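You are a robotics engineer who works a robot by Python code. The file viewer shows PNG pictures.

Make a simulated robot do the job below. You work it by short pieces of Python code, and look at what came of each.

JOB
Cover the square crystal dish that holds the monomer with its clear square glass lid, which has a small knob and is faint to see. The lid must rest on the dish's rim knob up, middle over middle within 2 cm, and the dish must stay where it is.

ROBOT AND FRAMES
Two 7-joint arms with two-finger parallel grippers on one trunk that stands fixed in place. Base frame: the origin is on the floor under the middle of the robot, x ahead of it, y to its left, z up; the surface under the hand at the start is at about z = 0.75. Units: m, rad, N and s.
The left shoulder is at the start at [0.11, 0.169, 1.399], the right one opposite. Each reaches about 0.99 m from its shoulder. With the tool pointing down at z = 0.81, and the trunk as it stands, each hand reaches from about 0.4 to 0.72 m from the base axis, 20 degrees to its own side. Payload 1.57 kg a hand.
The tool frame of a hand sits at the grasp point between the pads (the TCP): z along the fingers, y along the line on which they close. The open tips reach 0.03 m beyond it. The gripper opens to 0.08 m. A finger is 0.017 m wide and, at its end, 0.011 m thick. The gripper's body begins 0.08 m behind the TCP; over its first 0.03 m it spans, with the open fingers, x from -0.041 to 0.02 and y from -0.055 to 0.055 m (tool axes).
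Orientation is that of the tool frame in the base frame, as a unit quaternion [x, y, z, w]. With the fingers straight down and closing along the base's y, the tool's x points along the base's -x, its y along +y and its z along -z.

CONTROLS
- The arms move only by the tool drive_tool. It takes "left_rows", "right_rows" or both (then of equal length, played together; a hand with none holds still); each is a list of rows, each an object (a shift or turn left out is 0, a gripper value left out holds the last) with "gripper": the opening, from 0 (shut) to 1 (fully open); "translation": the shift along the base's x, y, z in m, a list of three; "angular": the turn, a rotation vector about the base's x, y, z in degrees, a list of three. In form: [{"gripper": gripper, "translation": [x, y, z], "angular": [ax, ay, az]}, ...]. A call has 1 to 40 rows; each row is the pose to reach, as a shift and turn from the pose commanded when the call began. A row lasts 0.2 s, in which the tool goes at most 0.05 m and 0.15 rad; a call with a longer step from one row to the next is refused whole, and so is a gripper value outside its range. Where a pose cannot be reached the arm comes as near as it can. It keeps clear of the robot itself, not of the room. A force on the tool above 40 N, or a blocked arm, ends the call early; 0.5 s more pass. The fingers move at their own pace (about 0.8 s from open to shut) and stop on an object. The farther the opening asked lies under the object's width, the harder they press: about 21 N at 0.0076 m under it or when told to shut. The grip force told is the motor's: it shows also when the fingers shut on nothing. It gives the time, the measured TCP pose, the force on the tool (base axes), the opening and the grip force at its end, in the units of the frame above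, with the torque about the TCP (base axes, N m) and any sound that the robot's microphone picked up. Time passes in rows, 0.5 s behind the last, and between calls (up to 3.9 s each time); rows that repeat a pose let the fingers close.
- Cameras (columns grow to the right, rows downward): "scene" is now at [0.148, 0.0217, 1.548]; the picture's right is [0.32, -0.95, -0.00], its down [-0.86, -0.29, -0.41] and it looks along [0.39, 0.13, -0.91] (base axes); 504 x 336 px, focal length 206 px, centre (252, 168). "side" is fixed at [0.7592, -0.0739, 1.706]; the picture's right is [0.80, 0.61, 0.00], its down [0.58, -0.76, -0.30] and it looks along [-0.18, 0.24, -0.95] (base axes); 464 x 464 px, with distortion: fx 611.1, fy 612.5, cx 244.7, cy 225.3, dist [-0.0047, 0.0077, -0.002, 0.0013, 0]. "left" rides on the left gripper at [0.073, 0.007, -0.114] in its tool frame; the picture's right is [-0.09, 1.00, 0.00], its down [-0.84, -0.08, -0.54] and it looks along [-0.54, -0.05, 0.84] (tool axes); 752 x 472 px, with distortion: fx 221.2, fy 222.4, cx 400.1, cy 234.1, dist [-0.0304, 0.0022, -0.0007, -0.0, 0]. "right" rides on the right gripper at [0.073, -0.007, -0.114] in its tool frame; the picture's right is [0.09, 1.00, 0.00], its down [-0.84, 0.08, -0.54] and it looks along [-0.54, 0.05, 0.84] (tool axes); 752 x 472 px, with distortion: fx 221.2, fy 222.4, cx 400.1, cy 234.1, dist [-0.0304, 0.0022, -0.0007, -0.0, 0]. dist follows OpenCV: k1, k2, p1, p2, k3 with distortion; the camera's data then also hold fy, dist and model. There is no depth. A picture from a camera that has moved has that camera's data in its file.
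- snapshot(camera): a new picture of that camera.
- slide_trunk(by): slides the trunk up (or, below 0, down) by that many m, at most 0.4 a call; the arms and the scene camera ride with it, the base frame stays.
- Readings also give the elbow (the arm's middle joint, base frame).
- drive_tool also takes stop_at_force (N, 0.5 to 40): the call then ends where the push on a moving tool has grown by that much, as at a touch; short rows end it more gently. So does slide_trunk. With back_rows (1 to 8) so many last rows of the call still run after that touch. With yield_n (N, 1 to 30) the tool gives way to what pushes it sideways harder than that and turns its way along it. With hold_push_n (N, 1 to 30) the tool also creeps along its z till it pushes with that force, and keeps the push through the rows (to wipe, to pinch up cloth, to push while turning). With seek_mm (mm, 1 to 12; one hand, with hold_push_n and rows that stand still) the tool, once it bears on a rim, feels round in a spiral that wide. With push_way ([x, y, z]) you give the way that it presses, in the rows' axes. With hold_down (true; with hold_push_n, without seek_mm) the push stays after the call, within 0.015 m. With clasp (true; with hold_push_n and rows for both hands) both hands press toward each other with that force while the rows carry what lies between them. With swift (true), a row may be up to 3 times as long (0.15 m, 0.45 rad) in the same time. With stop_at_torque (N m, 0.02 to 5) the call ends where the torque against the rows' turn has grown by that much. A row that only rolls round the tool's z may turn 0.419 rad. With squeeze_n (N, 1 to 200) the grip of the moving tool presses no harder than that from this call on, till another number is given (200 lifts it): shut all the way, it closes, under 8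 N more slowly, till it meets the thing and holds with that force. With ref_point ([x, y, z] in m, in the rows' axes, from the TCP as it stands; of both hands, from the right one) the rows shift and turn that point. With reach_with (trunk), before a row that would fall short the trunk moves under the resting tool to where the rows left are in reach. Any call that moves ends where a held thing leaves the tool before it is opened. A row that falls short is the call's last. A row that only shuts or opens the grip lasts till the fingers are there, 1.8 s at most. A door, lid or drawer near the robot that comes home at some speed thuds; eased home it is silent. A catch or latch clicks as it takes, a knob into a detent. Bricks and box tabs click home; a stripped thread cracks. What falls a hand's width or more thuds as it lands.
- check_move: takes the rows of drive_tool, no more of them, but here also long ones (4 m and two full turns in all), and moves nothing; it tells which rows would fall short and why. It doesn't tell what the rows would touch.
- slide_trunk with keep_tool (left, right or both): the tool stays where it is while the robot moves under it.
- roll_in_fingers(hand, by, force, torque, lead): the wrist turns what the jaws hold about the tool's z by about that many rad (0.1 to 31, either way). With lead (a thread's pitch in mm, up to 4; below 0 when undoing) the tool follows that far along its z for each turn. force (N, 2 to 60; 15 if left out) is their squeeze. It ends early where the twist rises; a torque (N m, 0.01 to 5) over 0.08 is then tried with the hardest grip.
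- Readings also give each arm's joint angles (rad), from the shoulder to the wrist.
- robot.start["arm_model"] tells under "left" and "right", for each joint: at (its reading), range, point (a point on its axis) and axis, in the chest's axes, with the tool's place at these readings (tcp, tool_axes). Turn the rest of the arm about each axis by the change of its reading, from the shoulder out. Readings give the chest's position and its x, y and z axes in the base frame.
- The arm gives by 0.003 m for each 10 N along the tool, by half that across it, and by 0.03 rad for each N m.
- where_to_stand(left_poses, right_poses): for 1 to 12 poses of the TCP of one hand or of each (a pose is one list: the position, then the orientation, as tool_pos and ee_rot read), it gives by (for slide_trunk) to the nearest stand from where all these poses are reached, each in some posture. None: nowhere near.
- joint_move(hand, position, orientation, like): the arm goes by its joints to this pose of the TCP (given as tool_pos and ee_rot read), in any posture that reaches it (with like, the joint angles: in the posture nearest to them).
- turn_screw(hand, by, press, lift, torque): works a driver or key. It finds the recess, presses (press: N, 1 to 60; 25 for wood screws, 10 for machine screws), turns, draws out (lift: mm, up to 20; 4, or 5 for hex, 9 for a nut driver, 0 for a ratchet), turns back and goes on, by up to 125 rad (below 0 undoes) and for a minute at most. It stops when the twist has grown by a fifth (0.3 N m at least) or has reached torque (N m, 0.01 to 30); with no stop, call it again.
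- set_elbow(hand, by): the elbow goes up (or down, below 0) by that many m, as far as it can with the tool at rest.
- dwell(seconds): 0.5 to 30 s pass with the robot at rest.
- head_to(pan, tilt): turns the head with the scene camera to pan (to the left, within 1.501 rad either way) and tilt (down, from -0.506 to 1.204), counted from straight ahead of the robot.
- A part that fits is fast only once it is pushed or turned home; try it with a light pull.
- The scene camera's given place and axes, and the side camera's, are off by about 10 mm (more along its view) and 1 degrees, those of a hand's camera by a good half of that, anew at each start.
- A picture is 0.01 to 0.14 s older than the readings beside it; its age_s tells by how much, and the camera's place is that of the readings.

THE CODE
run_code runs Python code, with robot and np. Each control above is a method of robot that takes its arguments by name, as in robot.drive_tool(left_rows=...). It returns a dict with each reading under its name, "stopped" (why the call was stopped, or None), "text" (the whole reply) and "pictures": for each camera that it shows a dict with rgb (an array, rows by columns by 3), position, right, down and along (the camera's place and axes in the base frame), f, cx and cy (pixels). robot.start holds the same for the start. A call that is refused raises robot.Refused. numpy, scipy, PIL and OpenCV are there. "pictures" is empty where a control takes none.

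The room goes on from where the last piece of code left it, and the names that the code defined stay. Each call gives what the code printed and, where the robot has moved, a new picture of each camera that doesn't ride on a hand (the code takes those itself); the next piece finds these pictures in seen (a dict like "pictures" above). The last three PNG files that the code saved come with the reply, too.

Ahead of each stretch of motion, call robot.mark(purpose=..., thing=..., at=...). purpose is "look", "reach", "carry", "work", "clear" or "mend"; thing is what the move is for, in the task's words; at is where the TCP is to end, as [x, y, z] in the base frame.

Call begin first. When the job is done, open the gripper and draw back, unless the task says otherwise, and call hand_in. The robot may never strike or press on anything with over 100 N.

Request:
begin()

```text
The code runs in /workdir/runs/start0.
t: 0.0
left_tool_pos: [0.6346, 0.3254, 1.1473]
left_ee_rot: [-0.001, 1.0, -0.001, 0.001]
left_wrist_force: [-0.2, -0.3, -0.3]
left_wrist_torque: [0.0, 0.01, -0.02]
left_width: 0.08
left_grip_force: 0.1
left_joint angles: [1.103, 0.651, -0.497, 0.08, 0.368, -0.691, 0.044]
left_elbow: [0.4401, 0.3318, 1.3658]
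right_tool_pos: [0.679, -0.2158, 1.0692]
right_ee_rot: [0.001, 1.0, 0.001, 0.0]
right_wrist_force: [1.0, -0.1, 0.4]
right_wrist_torque: [0.01, 0.03, -0.01]
right_width: 0.08
right_grip_force: 0.0
right_joint angles: [0.812, 0.583, -0.476, 0.065, 0.157, -0.644, 0.19]
right_elbow: [0.4858, -0.2542, 1.3128]
trunk travel left (down, up): [-0.713, 0.177]
chest position: [0.0046, -0.0006, 1.3133]
chest axes: [[1.0, -0.0002, -0.0033], [0.0002, 1.0, -0.0003], [0.0033, 0.0003, 1.0]]
head pan, tilt: [0.326, 1.143]
at 0 s; pictures: scene, side
```

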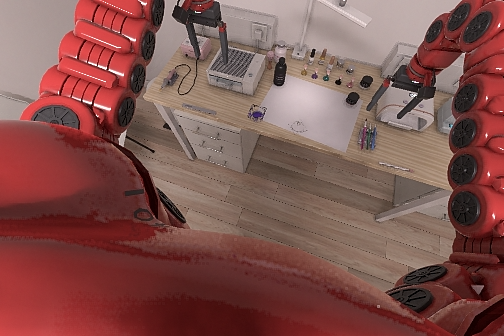

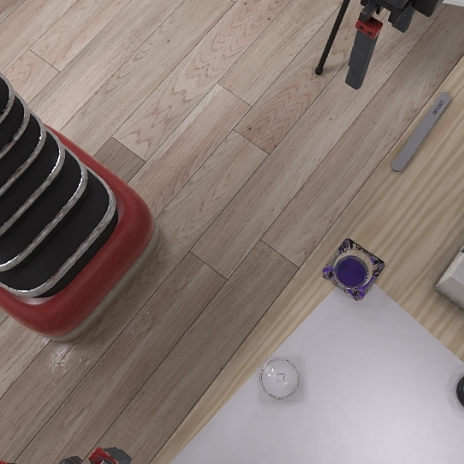

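```python
from PIL import Image
import cv2
P=robot.start['pictures']
print(robot.start.keys())
for k,v in P.items():
    print(k,{a:b for a,b in v.items() if a!='rgb'})
def crop(p,box,s,name):
    im=Image.fromarray(p['rgb']).crop(box); im=im.resize((im.width*s,im.height*s),Image.LANCZOS); im.save(name)
crop(P['scene'],(140,0,480,210),4,'a.png')
crop(P['side'],(230,210,430,430),5,'b.png')
L=robot.snapshot(camera='left'); R=robot.snapshot(camera='right')
print(L.keys())
pl=L['pictures']['left']; pr=R['pictures']['right']
Image.fromarray(np.vstack([pl['rgb'],pr['rgb']])).resize((1128,1416),Image.LANCZOS).save('c.png')
```

```text
dict_keys(['stopped', 'text', 't', 'left_tool_pos', 'left_ee_rot', 'left_wrist_force', 'left_wrist_torque', 'left_width', 'left_grip_force', 'left_joint angles', 'left_elbow', 'right_tool_pos', 'right_ee_rot', 'right_wrist_force', 'right_wrist_torque', 'right_width', 'right_grip_force', 'right_joint angles', 'right_elbow', 'trunk travel left (down, up)', 'chest position', 'chest axes', 'head pan, tilt', 'pictures', 'arm_model'])
scene {'position': array([0.148 , 0.0217, 1.548 ]), 'right': array([ 3.204e-01, -9.473e-01, -8.000e-04]), 'down': array([-0.8634, -0.2917, -0.4116]), 'along': array([ 0.3896,  0.1325, -0.9114]), 'f': 206.2, 'cx': 252.0, 'cy': 168.0, 'age_s': 0.106}
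right {'position': array([ 0.6045, -0.2223,  1.1836]), 'right': array([-9.050e-02,  9.959e-01,  8.000e-04]), 'down': array([0.8372, 0.0756, 0.5417]), 'along': array([ 0.5395,  0.0497, -0.8406]), 'f': 221.2, 'cx': 400.1, 'cy': 234.1, 'fy': 222.4, 'dist': array([-0.0304,  0.0022, -0.0007, -0.    ,  0.    ]), 'model': 'radial', 'age_s': 0.113}
left {'position': array([0.5623, 0.3322, 1.2628]), 'right': array([ 0.0931,  0.9956, -0.0018]), 'down': array([ 0.8354, -0.0771,  0.5441]), 'along': array([ 0.5416, -0.0523, -0.839 ]), 'f': 221.2, 'cx': 400.1, 'cy': 234.1, 'fy': 222.4, 'dist': array([-0.0304,  0.0022, -0.0007, -0.    ,  0.    ]), 'model': 'radial', 'age_s': 0.099}
side {'position': array([ 0.7592, -0.0739,  1.706 ]), 'right': array([0.7955, 0.6059, 0.    ]), 'down': array([ 0.5772, -0.7579, -0.304 ]), 'along': array([-0.1842,  0.2419, -0.9527]), 'f': 611.1, 'cx': 244.7, 'cy': 225.3, 'fy': 612.5, 'dist': array([-0.0047,  0.0077, -0.002 ,  0.0013,  0.    ]), 'model': 'radial', 'age_s': 0.124}
dict_keys(['stopped', 'text', 'taken', 'pictures'])
at 0 s; pictures: a.png, b.png, c.png
```

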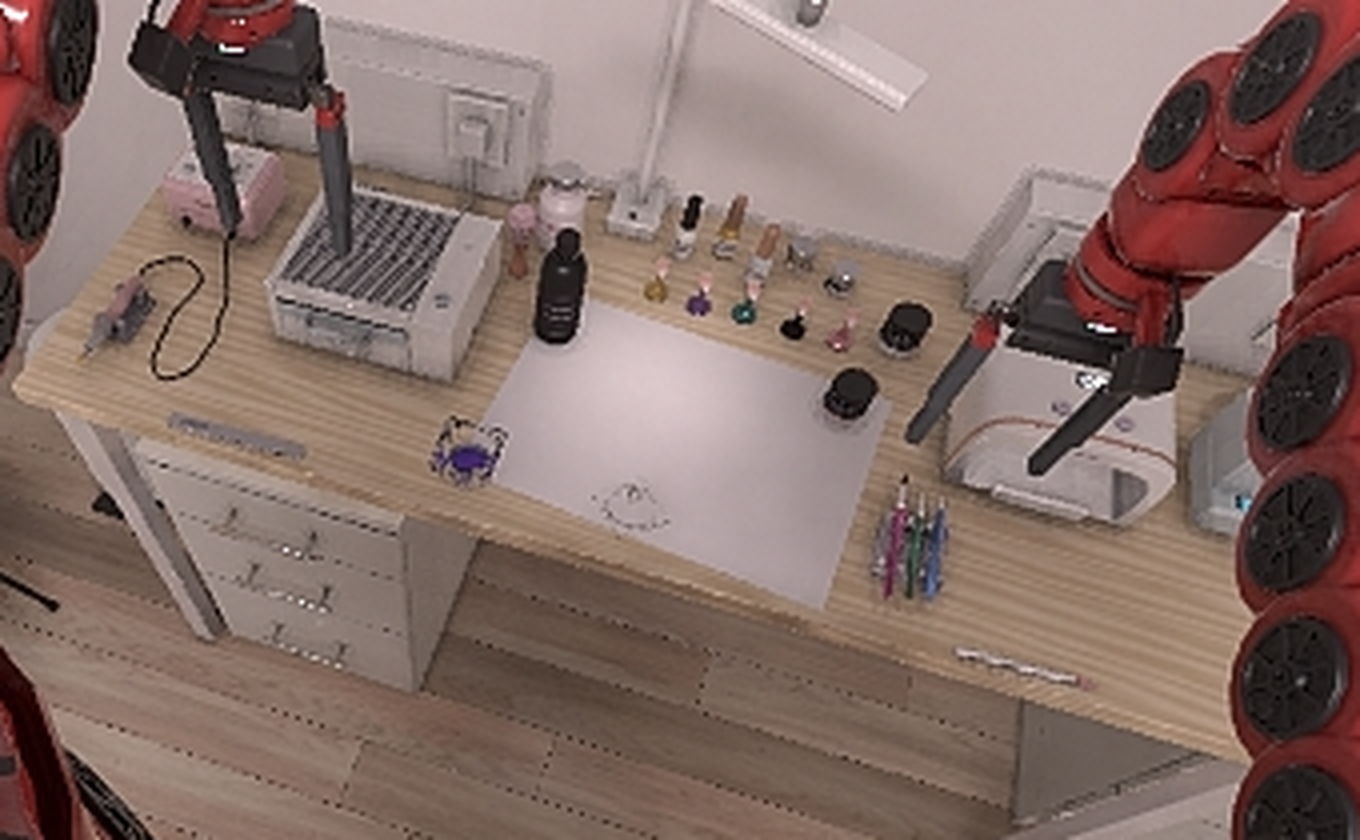

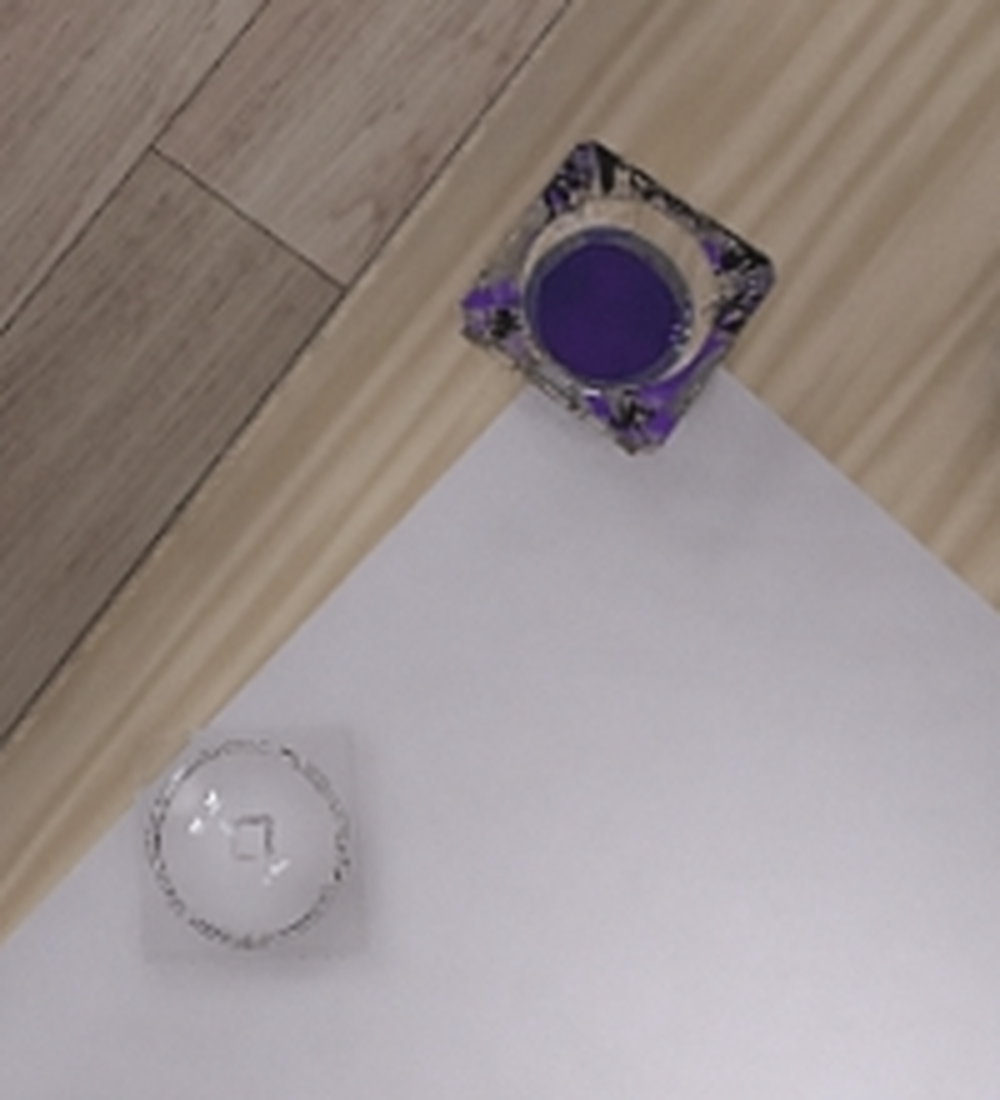

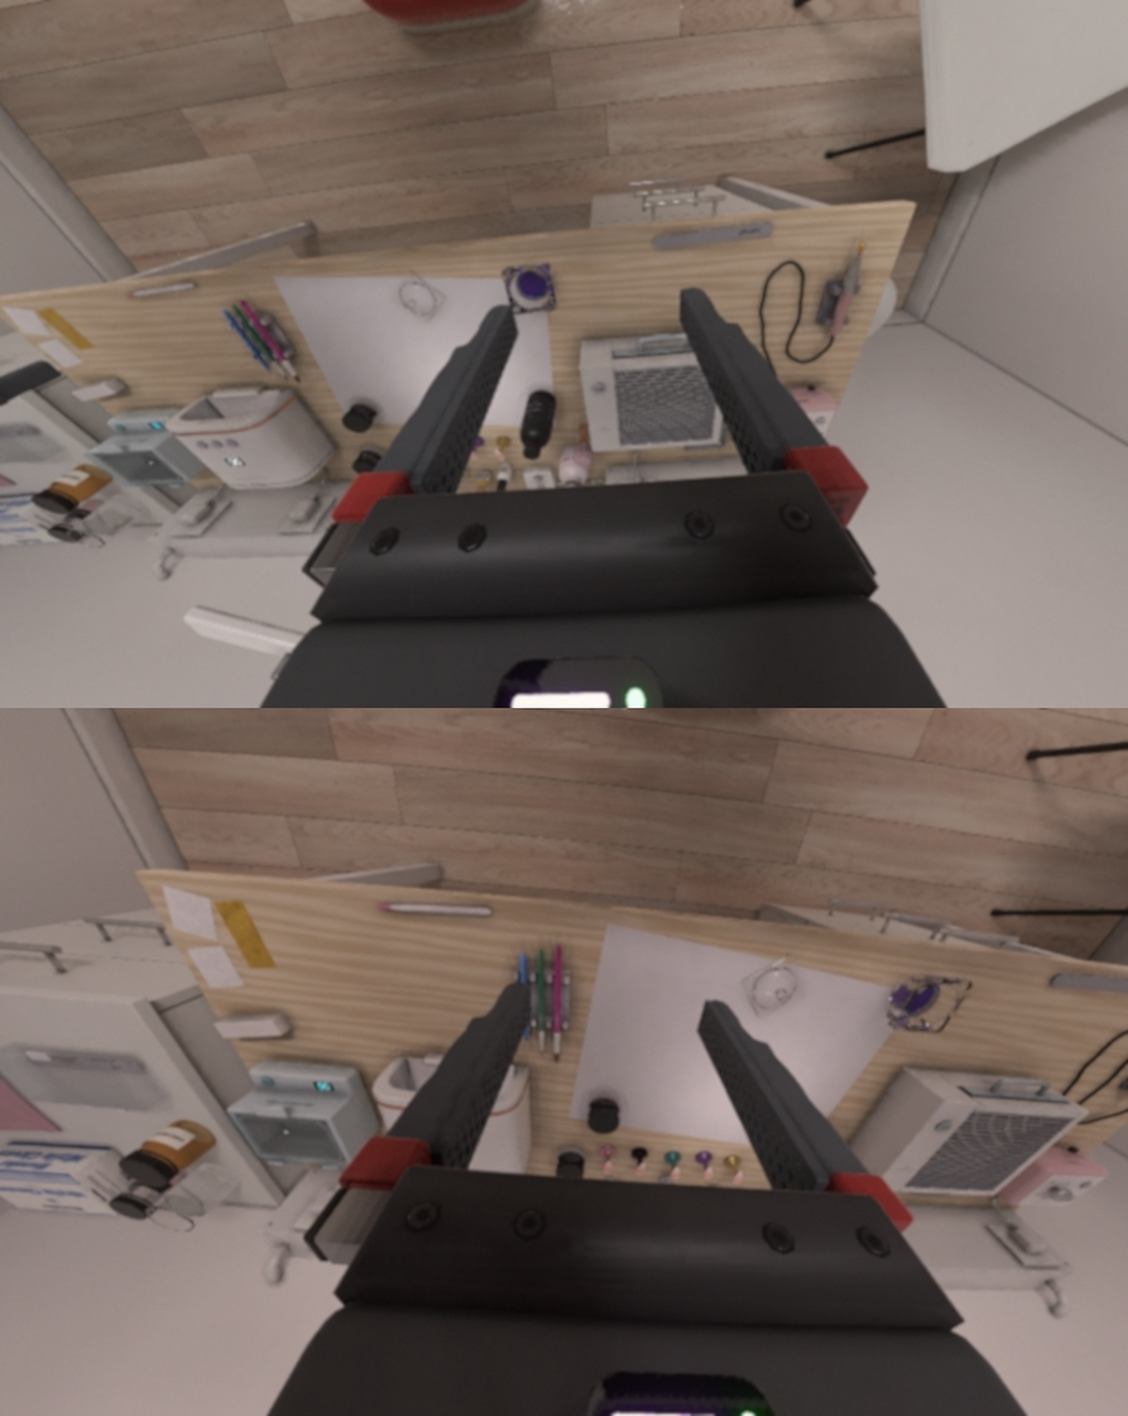

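```python
def ray(p,u,v):
    K=np.array([[p['f'],0,p['cx']],[0,p.get('fy',p['f']),p['cy']],[0,0,1]])
    d=np.array(p.get('dist',np.zeros(5)),float)
    x,y=cv2.undistortPoints(np.array([[[u,v]]],float),K,d)[0,0]
    r=x*p['right']+y*p['down']+p['along']; return r/np.linalg.norm(r)
def onz(p,u,v,z):
    r=ray(p,u,v); return p['position']+r*(z-p['position'][2])/r[2]
def proj(p,X):
    X=np.atleast_2d(X)-p['position']
    c=np.stack([X@p['right'],X@p['down'],X@p['along']],1)
    K=np.array([[p['f'],0,p['cx']],[0,p.get('fy',p['f']),p['cy']],[0,0,1]])
    return cv2.projectPoints(c,np.zeros(3),np.zeros(3),K,np.array(p.get('dist',np.zeros(5)),float))[0][:,0]
def tri(obs):
    A=np.zeros((3,3));b=np.zeros(3)
    for p,u,v in obs:
        r=ray(p,u,v);M=np.eye(3)-np.outer(r,r);A+=M;b+=M@p['position']
    X=np.linalg.solve(A,b)
    return X,[np.round(proj(p,X)[0]-[u,v],1) for p,u,v in obs]
def avg(cam,n=6):
    ps=[robot.snapshot(camera=cam)['pictures'][cam] for _ in range(n)]
    p=dict(ps[-1]); p['rgb']=np.mean([q['rgb'].astype(float) for q in ps],0); return p
def zoom(p,c,h,s,stretch=True):
    u,v=c; a=p['rgb'][v-h:v+h,u-h:u+h].astype(np.float32)
    if stretch:
        lo,hi=np.percentile(a,[0.5,99.8]); a=(a-lo)/(hi-lo)*255
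    a=cv2.resize(a,None,fx=s,fy=s,interpolation=cv2.INTER_CUBIC)
    return np.clip(a,0,255).astype(np.uint8)
A={c:avg(c) for c in ['scene','side','left','right']}
Image.fromarray(np.vstack([np.hstack([zoom(A['side'],(280,379),35,10),zoom(A['side'],(353,269),35,10)]),np.hstack([zoom(A['scene'],(298,126),14,25),zoom(A['scene'],(257,113),14,25)])])).save('a.png')
Image.fromarray(np.vstack([np.hstack([zoom(A['left'],(280,198),25,14),zoom(A['left'],(353,192),25,14)]),np.hstack([zoom(A['right'],(515,186),25,14),zoom(A['right'],(618,196),35,10)])])).save('b.png')
```

```text
at 0 s; pictures: a.png, b.png
```

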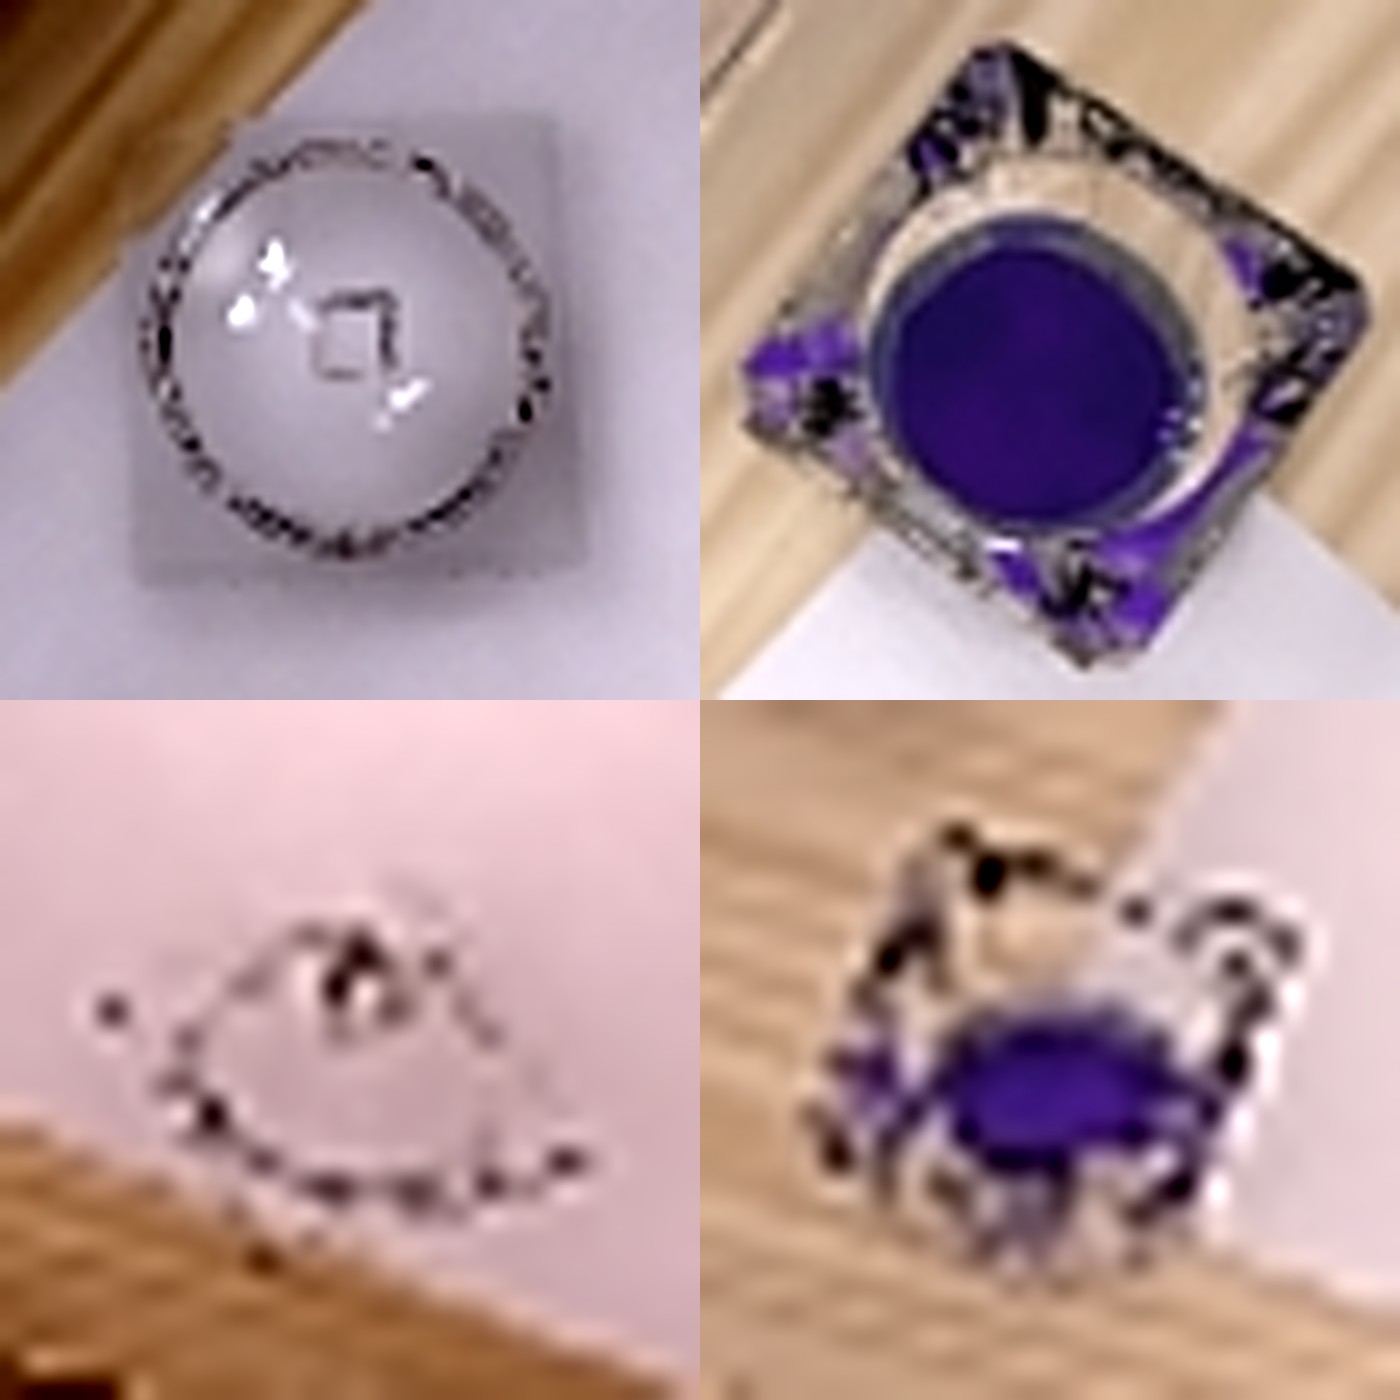

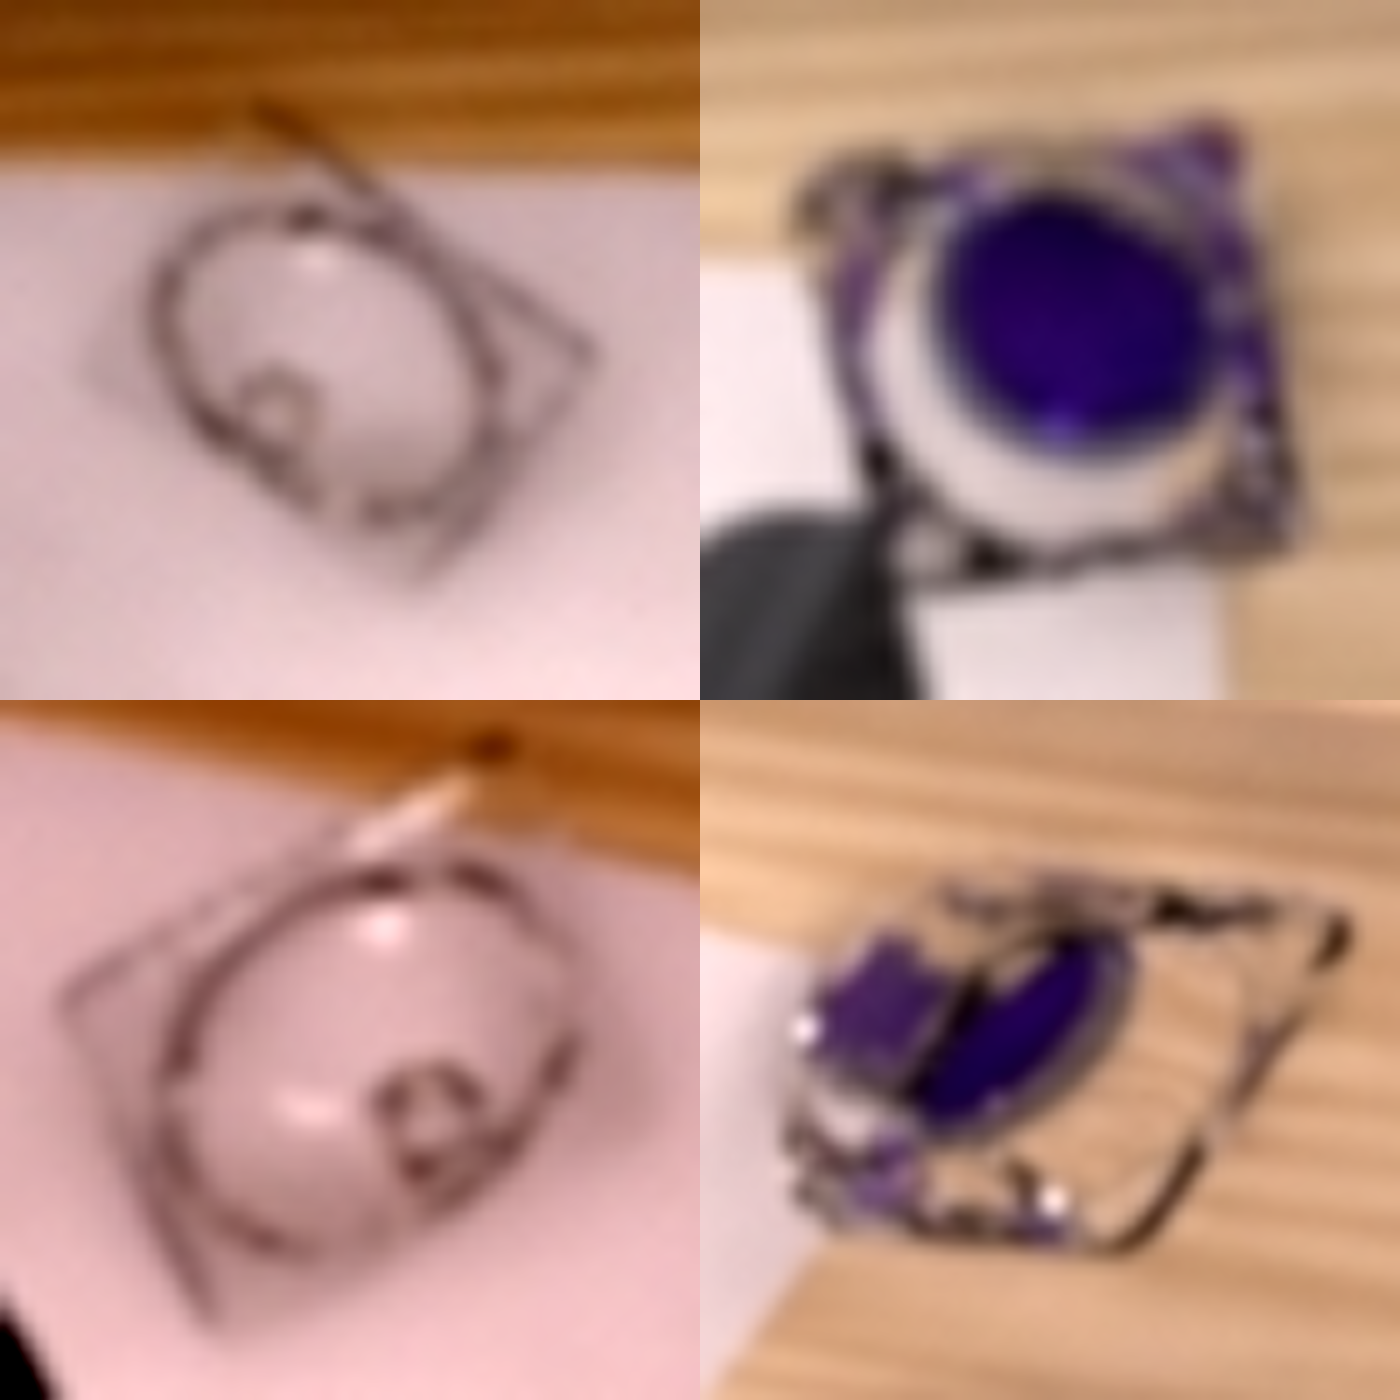

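```python
def z2p(c,h,s,x,y): return (c[0]-h+(x+.5)/s-.5, c[1]-h+(y+.5)/s-.5)
Z={'side':((280,379),35,10),'scene':((298,126),14,25),'left':((280,198),25,14),'right':((515,186),25,14)}
lid={'near':{'side':(115,125),'left':(258,105),'right':(495,45),'scene':(260,555)},
'+y':{'side':(555,115),'left':(597,355),'right':(650,440),'scene':(110,310)},
'far':{'side':(590,570),'left':(425,585),'right':(215,630),'scene':(410,190)},
'-y':{'side':(138,585),'left':(85,375),'right':(60,305),'scene':(570,460)},
'knob':{'side':(355,335),'left':(280,410),'right':(430,425),'scene':(355,280)}}
for k,o in lid.items():
    obs=[(A[c],*z2p(*Z[c],*xy)) for c,xy in o.items()]
    X,e=tri(obs); print(k,X.round(4),e)
    X,e=tri(obs[1:3]); print('  hands',X.round(4),e)
    print('  z.755',[onz(*ob,0.755 if k!='knob' else 0.78)[:2].round(4) for ob in obs])
Z2={'side':((353,269),35,10),'scene':((257,113),14,25),'left':((353,192),25,14),'right':((618,196),35,10)}
dish={'near+y':{'side':(298,35),'left':(535,115),'right':(655,212),'scene':(130,340)},
'far+y':{'side':(680,298),'left':(610,545),'right':(440,552),'scene':(245,120)},
'far-y':{'side':(430,660),'left':(205,600),'right':(130,535),'scene':(605,220)},
'near-y':{'side':(40,365),'left':(120,175),'right':(270,190),'scene':(520,460)}}
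for k,o in dish.items():
    obs=[(A[c],*z2p(*Z2[c],*xy)) for c,xy in o.items()]
    X,e=tri(obs); print(k,X.round(4),e)
    X,e=tri(obs[1:3]); print('  hands',X.round(4),e)
    print('  z.79',[onz(*ob,0.79)[:2].round(4) for ob in obs])
```

```text
near [0.7062 0.0154 0.7632] [array([-3.5, -6.8]), array([-1. , -0.4]), array([-6.5,  5. ]), array([-0.9, -0.5])]
  hands [0.7    0.0218 0.7693] [array([-0.8, -2.4]), array([-0.6,  3.1])]
  z.755 [array([0.7162, 0.0112]), array([0.7098, 0.0122]), array([0.6975, 0.029 ]), array([0.7107, 0.0108])]
+y [0.7566 0.0572 0.7613] [array([-4.6, -7.5]), array([-0.6, -0.3]), array([-7.6,  2.9]), array([-1.1, -1.5])]
  hands [0.7495 0.0645 0.7715] [array([-0.4, -1.6]), array([-0.3,  2. ])]
  z.755 [array([0.7688, 0.0533]), array([0.7601, 0.055 ]), array([0.7511, 0.0749]), array([0.7546, 0.0504])]
far [0.799  0.0082 0.7577] [array([-4.5, -9. ]), array([-0.3, -0.5]), array([-6.8,  5. ]), array([-0.8, -0.5])]
  hands [0.7893 0.0155 0.7664] [array([-0.5, -2.5]), array([-0.4,  3.1])]
  z.755 [array([0.8121, 0.002 ]), array([0.8016, 0.0068]), array([0.7873, 0.0203]), array([0.7995, 0.0037])]
-y [ 0.7485 -0.0341  0.7619] [array([-3.1, -8.6]), array([-0.5, -1.4]), array([-7. ,  4.8]), array([-0.6, -1. ])]
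  hands [ 0.7414 -0.0262  0.7713] [array([-0.8, -2.8]), array([-0.5,  3.5])]
  z.755 [array([ 0.7596, -0.0408]), array([ 0.7547, -0.0393]), array([ 0.7396, -0.0199]), array([ 0.7492, -0.0383])]
knob [0.7523 0.0124 0.7857] [array([-3.5, -8.6]), array([-0.7, -0. ]), array([-6.8,  4.8]), array([-0.7, -0.3])]
  hands [0.7445 0.0193 0.7922] [array([-0.5, -2.2]), array([-0.4,  2.7])]
  z.755 [array([0.7637, 0.0061]), array([0.7548, 0.0102]), array([0.7435, 0.0256]), array([0.7561, 0.0091])]
near+y [0.7094 0.2395 0.8054] [array([-5.2, -6.9]), array([-2.3,  3. ]), array([-6.5,  7.8]), array([-1.5,  1.8])]
  hands [0.699  0.2452 0.804 ] [array([-0.4, -2.2]), array([-0.8,  2.6])]
  z.79 [array([0.7214, 0.2405]), array([0.7082, 0.2425]), array([0.6976, 0.2606]), array([0.7327, 0.2408])]
far+y [0.7782 0.241  0.8012] [array([-6.1, -7. ]), array([-1.4,  0.8]), array([-8.2,  5.1]), array([-1.4, -0.2])]
  hands [0.7683 0.2458 0.8075] [array([-0.3, -2.2]), array([-0.5,  2.4])]
  z.79 [array([0.7922, 0.2413]), array([0.7817, 0.2422]), array([0.7704, 0.2648]), array([0.7884, 0.2373])]
far-y [0.7799 0.1721 0.8011] [array([-5.6, -7.2]), array([-1.5,  0. ]), array([-8.4,  4.7]), array([-1.5, -0.7])]
  hands [0.771  0.1786 0.8082] [array([-0.4, -2.3]), array([-0.5,  2.7])]
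  z.79 [array([0.7931, 0.1712]), array([0.7854, 0.1718]), array([0.773 , 0.1953]), array([0.7873, 0.1663])]
near-y [0.7123 0.171  0.7986] [array([-4.1, -3.3]), array([-3. ,  1.9]), array([-4.8,  6.6]), array([-2.4,  1.4])]
  hands [0.7049 0.1776 0.7952] [array([-0.5, -2.1]), array([-0.7,  2.5])]
  z.79 [array([0.7198, 0.1729]), array([0.7114, 0.1757]), array([0.7015, 0.1813]), array([0.7296, 0.1647])]
at 0 s; pictures: none, as the robot has not moved
```

```python
from scipy.spatial.transform import Rotation as Rot
def q(yaw): return (Rot.from_euler('z',yaw,degrees=True)*Rot.from_quat([0,1,0,0])).as_quat().tolist()
print('lamp end',tri([(A['scene'],368,22),(A['left'],126,412)]))
print('bottle top',tri([(A['scene'],282,59),(A['left'],355,301)]))
for y0,y1 in [(40,1),(-50,1),(-50,-89)]:
    poses=[[0.752,0.012,0.805]+q(y0),[0.752,0.012,0.90]+q(y0),[0.745,0.206,0.85]+q(y1),[0.745,0.206,0.93]+q(y1)]
    print(y0,y1,robot.where_to_stand(left_poses=poses)['text'])
    print('  R',robot.where_to_stand(right_poses=poses)['text'])
print(robot.start['arm_model'])
```

```text
lamp end (array([ 0.90558532, -0.10261346,  1.15024191]), [array([ 0., -0.]), array([ 0.1, -0.2])])
bottle top (array([1.01941359, 0.16753794, 0.86791665]), [array([-0.2,  0.5]), array([-0.1,  0.8])])
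40 1 by: None
  R by: None
-50 1 by: None
  R by: None
-50 -89 by: None
  R by: None
{'left': {'at': [1.1027, 0.65101, -0.49812, 0.08081, 0.36757, -0.6915, 0.04416], 'range': [[-2.46091, 2.46091], [-0.41888, 0.64577], [-0.62832, 0.62832], [-0.29671, 0.64577], [-2.86234, 2.86234], [-0.68068, 0.68068], [-3.00197, 3.00197]], 'point': [[0.1054, 0.1689, 0.086], [0.1466, 0.2497, -0.06], [0.2163, 0.3268, -0.0193], [0.4338, 0.3338, 0.0533], [0.484, 0.3315, 0.0815], [0.6251, 0.3253, 0.0538], [0.6256, 0.3252, -0.0061]], 'axis': [[-0.0033, -0.0003, 1.0], [2.6773, -1.3534, 0.0085], [-0.3428, -0.6665, 1.8542], [0.5382, -3.7606, -1.2523], [-0.871, 0.0385, -0.4898], [-0.1327, -2.9971, 0.0007], [-0.0084, 0.0006, 1.0]], 'slides': [False, False, False, False, False, False, False], 'tcp': [0.6269, 0.3252, -0.1611], 'tool_axes': [[-1.0, 0.0001, -0.0084], [0.0001, 1.0, -0.0006], [0.0084, -0.0006, -1.0]]}, 'right': {'at': [0.81123, 0.58381, -0.4756, 0.06493, 0.15725, -0.64315, 0.19024], 'range': [[-2.46091, 2.46091], [-0.41888, 0.64577], [-0.62832, 0.62832], [-0.29671, 0.64577], [-2.86234, 2.86234], [-0.68068, 0.68068], [-3.00197, 3.00197]], 'point': [[0.1054, -0.1698, 0.0859], [0.1642, -0.2312, -0.0696], [0.2569, -0.2906, -0.0498], [0.4789, -0.2542, -0.0032], [0.5318, -0.2442, 0.0173], [0.6704, -0.2178, -0.0249], [0.6707, -0.2177, -0.0849]], 'axis': [[0.0033, 0.0003, -1.0], [-2.1755, -2.0657, -0.0078], [0.2538, -0.2599, -1.9667], [0.5198, -3.9226, 0.5854], [0.9177, 0.1748, 0.3567], [0.5613, -2.947, 0.0002], [0.0059, 0.001, -1.0]], 'slides': [False, False, False, False, False, False, False], 'tcp': [0.6717, -0.2176, -0.2399], 'tool_axes': [[-1.0, 0.0021, -0.0059], [0.0021, 1.0, 0.0011], [0.0059, 0.001, -1.0]]}}
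at 0 s; pictures: scene, side
```

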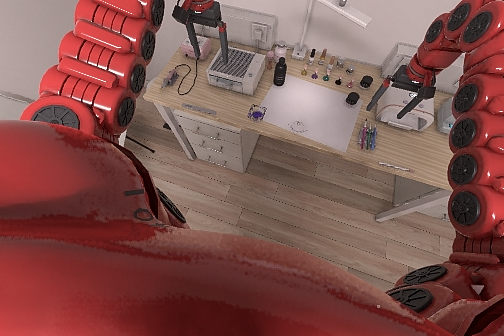

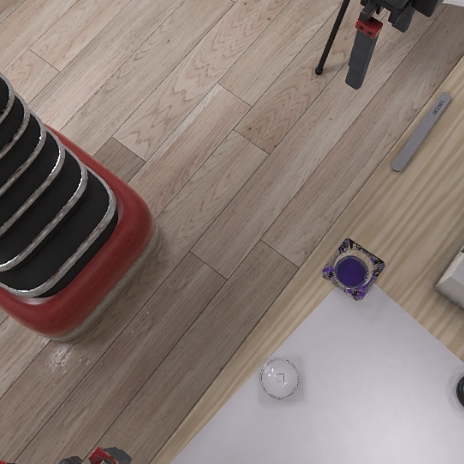

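```python
for pos in [[0.752,0.012,0.805],[0.752,0.012,0.90],[0.745,0.206,0.85],[0.745,0.206,0.93]]:
    for yaw in [40,0,-50]:
        print(pos,yaw,robot.where_to_stand(left_poses=[pos+q(yaw)])['text'],'| R',robot.where_to_stand(right_poses=[pos+q(yaw)])['text'])
p0=np.array(robot.start['left_tool_pos'])
for pos,yaw in [([0.752,0.012,0.805],40),([0.745,0.206,0.85],0)]:
    print(robot.check_move(left_rows=[{'translation':(np.array(pos)-p0).tolist(),'angular':[0,0,yaw]}])['text'])
```

```text
[0.752, 0.012, 0.805] 40 by: None | R by: None
[0.752, 0.012, 0.805] 0 by: None | R by: None
[0.752, 0.012, 0.805] -50 by: None | R by: None
[0.752, 0.012, 0.9] 40 by: None | R by: None
[0.752, 0.012, 0.9] 0 by: None | R by: None
[0.752, 0.012, 0.9] -50 by: None | R by: None
[0.745, 0.206, 0.85] 40 by: None | R by: None
[0.745, 0.206, 0.85] 0 by: None | R by: None
[0.745, 0.206, 0.85] -50 by: None | R by: None
[0.745, 0.206, 0.93] 40 by: None | R by: None
[0.745, 0.206, 0.93] 0 by: None | R by: None
[0.745, 0.206, 0.93] -50 by: None | R by: None
left hand would fall short: row 1 (row 1: the arm can't take that pose from this posture; short by 0.139 m and 0.192 rad; no clear posture reaches the last pose from here; it does with the tool turned by [-0.401, -0.332, 0.0] rad about the base axes; with reach_with the robot looks for a place from which the rows are in reach)
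left hand would fall short: row 1 (row 1: the arm can't take that pose from this posture; short by 0.073 m and 0.0 rad; no clear posture reaches the last pose from here; it does with the tool turned by [0.192, -0.192, 0.0] rad about the base axes; with reach_with the robot looks for a place from which the rows are in reach)
at 0 s; pictures: scene, side
```

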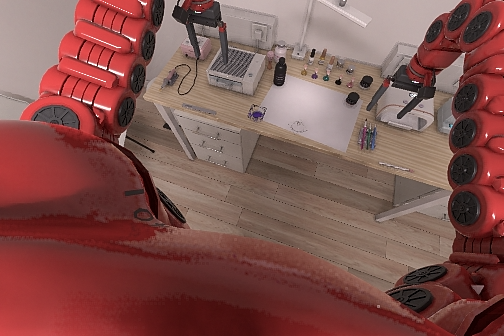

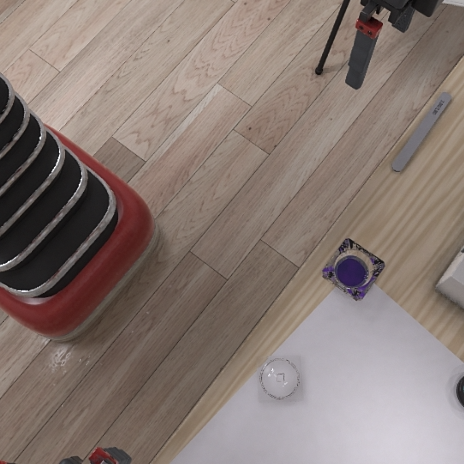

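```python
def RR(yaw,tilt): return Rot.from_euler('z',yaw,degrees=True)*Rot.from_euler('y',-tilt,degrees=True)*Rot.from_quat([0,1,0,0])
def pose(tip,yaw,tilt,d=0.025):
    R=RR(yaw,tilt); return (np.array(tip)-d*R.as_matrix()[:,2]).tolist()+R.as_quat().tolist()
print(RR(0,30).as_matrix().round(2))
for tilt in [10,15,20,25,30,40]:
    s=f'tilt {tilt}: '
    for tip,yaws in [([0.752,0.012,0.78],[40,-50]),([0.745,0.206,0.83],[1,-89])]:
        for yaw in yaws:
            s+=f"| yaw {yaw} L {robot.where_to_stand(left_poses=[pose(tip,yaw,tilt)])['text']} R {robot.where_to_stand(right_poses=[pose(tip,yaw,tilt)])['text']} "
    print(s)
```

```text
[[-0.87  0.    0.5 ]
 [ 0.    1.    0.  ]
 [-0.5   0.   -0.87]]
tilt 10: | yaw 40 L by: None R by: None | yaw -50 L by: None R by: None | yaw 1 L by: -0.2 R by: None | yaw -89 L by: None R by: None 
tilt 15: | yaw 40 L by: None R by: -0.3 | yaw -50 L by: -0.3 R by: None | yaw 1 L by: -0.1 R by: None | yaw -89 L by: None R by: None 
tilt 20: | yaw 40 L by: -0.3 R by: -0.3 | yaw -50 L by: -0.3 R by: None | yaw 1 L by: -0.1 R by: None | yaw -89 L by: None R by: None 
tilt 25: | yaw 40 L by: -0.3 R by: -0.2 | yaw -50 L by: -0.2 R by: None | yaw 1 L by: -0.1 R by: None | yaw -89 L by: None R by: None 
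tilt 30: | yaw 40 L by: -0.3 R by: -0.2 | yaw -50 L by: -0.2 R by: None | yaw 1 L by: -0.1 R by: -0.2 | yaw -89 L by: None R by: None 
tilt 40: | yaw 40 L by: -0.3 R by: -0.2 | yaw -50 L by: -0.2 R by: -0.3 | yaw 1 L by: 0.0 R by: -0.3 | yaw -89 L by: None R by: None
at 0 s; pictures: scene, side
```

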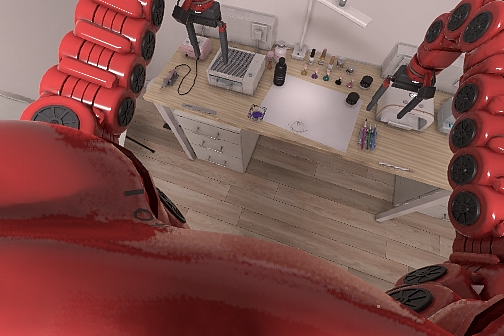

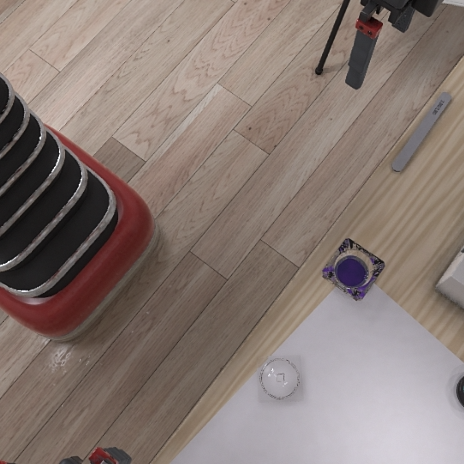

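```python
AM=robot.start['arm_model']
def fk(hand,qs):
    m=AM[hand]; R=np.eye(3); t=np.zeros(3)
    for i in range(7):
        Ri=Rot.from_rotvec(np.array(m['axis'][i])*(qs[i]-m['at'][i])).as_matrix(); p=np.array(m['point'][i])
        t=R@(p-Ri@p)+t; R=R@Ri
    return R@np.array(m['tcp'])+t, R@np.array(m['tool_axes']).T
for tilt in [15,18,20,22,25]:
    poses=[pose([0.758,0.008,0.775],-50,tilt),pose([0.752,0.012,0.85],-50,tilt),pose([0.752,0.012,0.78],-50,tilt,0.10),pose([0.75,0.11,0.86],-25,tilt),pose([0.752,0.206,0.82],1,tilt),pose([0.752,0.206,0.86],1,tilt),pose([0.745,0.206,0.83],1,tilt,0.12)]
    print(tilt,robot.where_to_stand(left_poses=poses)['text'])
pL=np.array(robot.start['left_tool_pos']); RL=Rot.from_quat(robot.start['left_ee_rot'])
for tilt in [20]:
  for dz in [0.3,0.28,0.25]:
    for tip,yaw,d in [([0.752,0.012,0.78],-50,0.10),([0.758,0.008,0.775],-50,0.025),([0.752,0.012,0.85],-50,0.025),([0.752,0.206,0.86],1,0.025),([0.745,0.206,0.83],1,0.12)]:
        ps=pose(np.array(tip)+[0,0,dz],yaw,tilt,d)
        rv=(Rot.from_quat(ps[3:])*RL.inv()).as_rotvec(degrees=True)
        print(dz,tip,robot.check_move(left_rows=[{'translation':(np.array(ps[:3])-pL).tolist(),'angular':rv.tolist()}])['text'])
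print(robot.check_move(right_rows=[{'translation':[-0.08,-0.01,0.04]}])['text'])
print('edge',onz(A['side'],300,267,0.75),onz(A['side'],230,359,0.75),onz(A['right'],400,134,0.75),onz(A['left'],300,166,0.75))
```

```text
15 by: -0.2
18 by: -0.3
20 by: -0.3
22 by: -0.3
25 by: -0.3
0.3 [0.752, 0.012, 0.78] every row is in reach
0.3 [0.758, 0.008, 0.775] every row is in reach
0.3 [0.752, 0.012, 0.85] every row is in reach
0.3 [0.752, 0.206, 0.86] every row is in reach
0.3 [0.745, 0.206, 0.83] every row is in reach
0.28 [0.752, 0.012, 0.78] every row is in reach
0.28 [0.758, 0.008, 0.775] every row is in reach
0.28 [0.752, 0.012, 0.85] every row is in reach
0.28 [0.752, 0.206, 0.86] every row is in reach
0.28 [0.745, 0.206, 0.83] every row is in reach
0.25 [0.752, 0.012, 0.78] every row is in reach
0.25 [0.758, 0.008, 0.775] every row is in reach
0.25 [0.752, 0.012, 0.85] every row is in reach
0.25 [0.752, 0.206, 0.86] every row is in reach
0.25 [0.745, 0.206, 0.83] every row is in reach
right hand would fall short: row 1 (row 1: joint 3, 6 at its end (1 is at the shoulder); short by 0.037 m and 0.0 rad; no clear posture reaches the last pose from here; it does with the tool turned by [-0.192, 0.192, 0.0] rad about the base axes; with reach_with the robot looks for a place from which the rows are in reach)
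edge [0.68759948 0.16681819 0.75      ] [ 0.68677267 -0.01614768  0.75      ] [ 0.66870571 -0.21629201  0.75      ] [0.68526743 0.08604785 0.75      ]
at 0 s; pictures: scene, side
```

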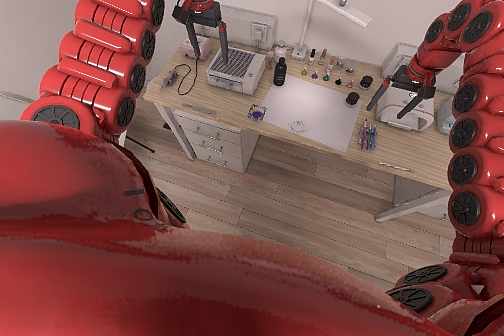

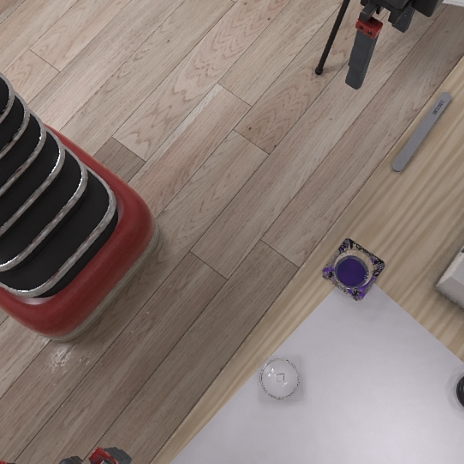

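```python
for tilt in [15,18,20]:
  for dz in [0.24,0.22,0.20]:
    rows=[]
    for tip,yaw,d in [([0.752,0.012,0.78],-50,0.12),([0.762,0.004,0.77],-50,0.025),([0.752,0.012,0.85],-50,0.025),([0.752,0.11,0.86],-25,0.025),([0.755,0.206,0.86],1,0.025),([0.755,0.206,0.82],1,0.025),([0.745,0.206,0.83],1,0.12)]:
        ps=pose(np.array(tip)+[0,0,dz],yaw,tilt,d)
        rv=(Rot.from_quat(ps[3:])*RL.inv()).as_rotvec(degrees=True)
        rows.append({'translation':(np.array(ps[:3])-pL).tolist(),'angular':rv.tolist()})
    print(tilt,dz,robot.check_move(left_rows=rows)['text'])
```

```text
15 0.24 every row is in reach
15 0.22 every row is in reach
15 0.2 every row is in reach
18 0.24 every row is in reach
18 0.22 every row is in reach
18 0.2 every row is in reach
20 0.24 every row is in reach
20 0.22 every row is in reach
20 0.2 every row is in reach
at 0 s; pictures: scene, side
```

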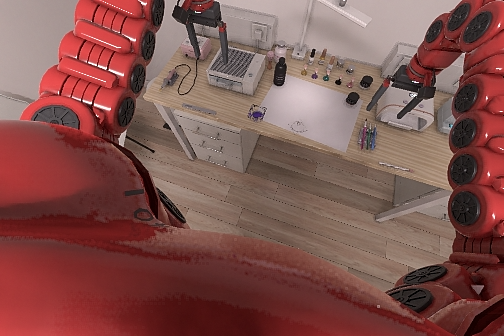

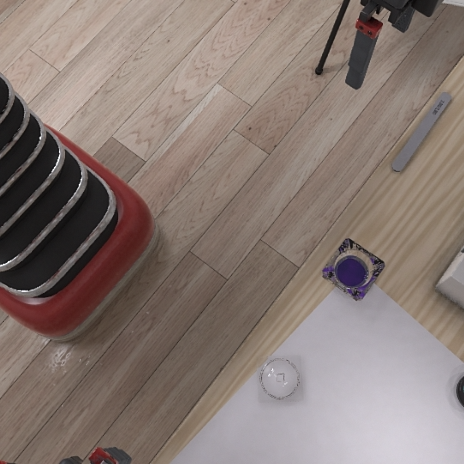

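```python
robot.mark(purpose='reach',thing='clear square glass lid',at=[0.635,0.325,0.927])
r=robot.slide_trunk(by=-0.22); print(r['text'])
B={c:avg(c,4) for c in ['scene','side','left','right']}
Image.fromarray(np.vstack([B['left']['rgb'],B['right']['rgb']]).astype(np.uint8)).resize((1128,1416),Image.LANCZOS).save('c.png')
```

```text
t: 3.2
left_tool_pos: [0.6342, 0.3249, 0.9287]
left_ee_rot: [-0.001, 1.0, -0.001, 0.0]
left_wrist_force: [0.0, 0.6, -0.4]
left_wrist_torque: [-0.04, 0.02, -0.03]
left_width: 0.08
left_grip_force: 0.0
left_joint angles: [1.101, 0.653, -0.497, 0.079, 0.37, -0.689, 0.044]
left_elbow: [0.4392, 0.3345, 1.1453]
right_tool_pos: [0.6789, -0.2183, 0.8512]
right_ee_rot: [0.001, 1.0, 0.001, -0.001]
right_wrist_force: [-0.2, -0.1, 0.5]
right_wrist_torque: [0.02, -0.02, -0.02]
right_width: 0.08
right_grip_force: 0.0
right_joint angles: [0.805, 0.583, -0.471, 0.065, 0.154, -0.644, 0.187]
right_elbow: [0.4816, -0.2503, 1.0906]
trunk travel left (down, up): [-0.493, 0.397]
chest position: [0.0038, -0.0, 1.0956]
chest axes: [[1.0, 0.0, -0.0032], [0.0, 1.0, -0.0003], [0.0032, 0.0003, 1.0]]
head pan, tilt: [0.326, 1.143]
at 3 s; pictures: scene, side, c.png
```

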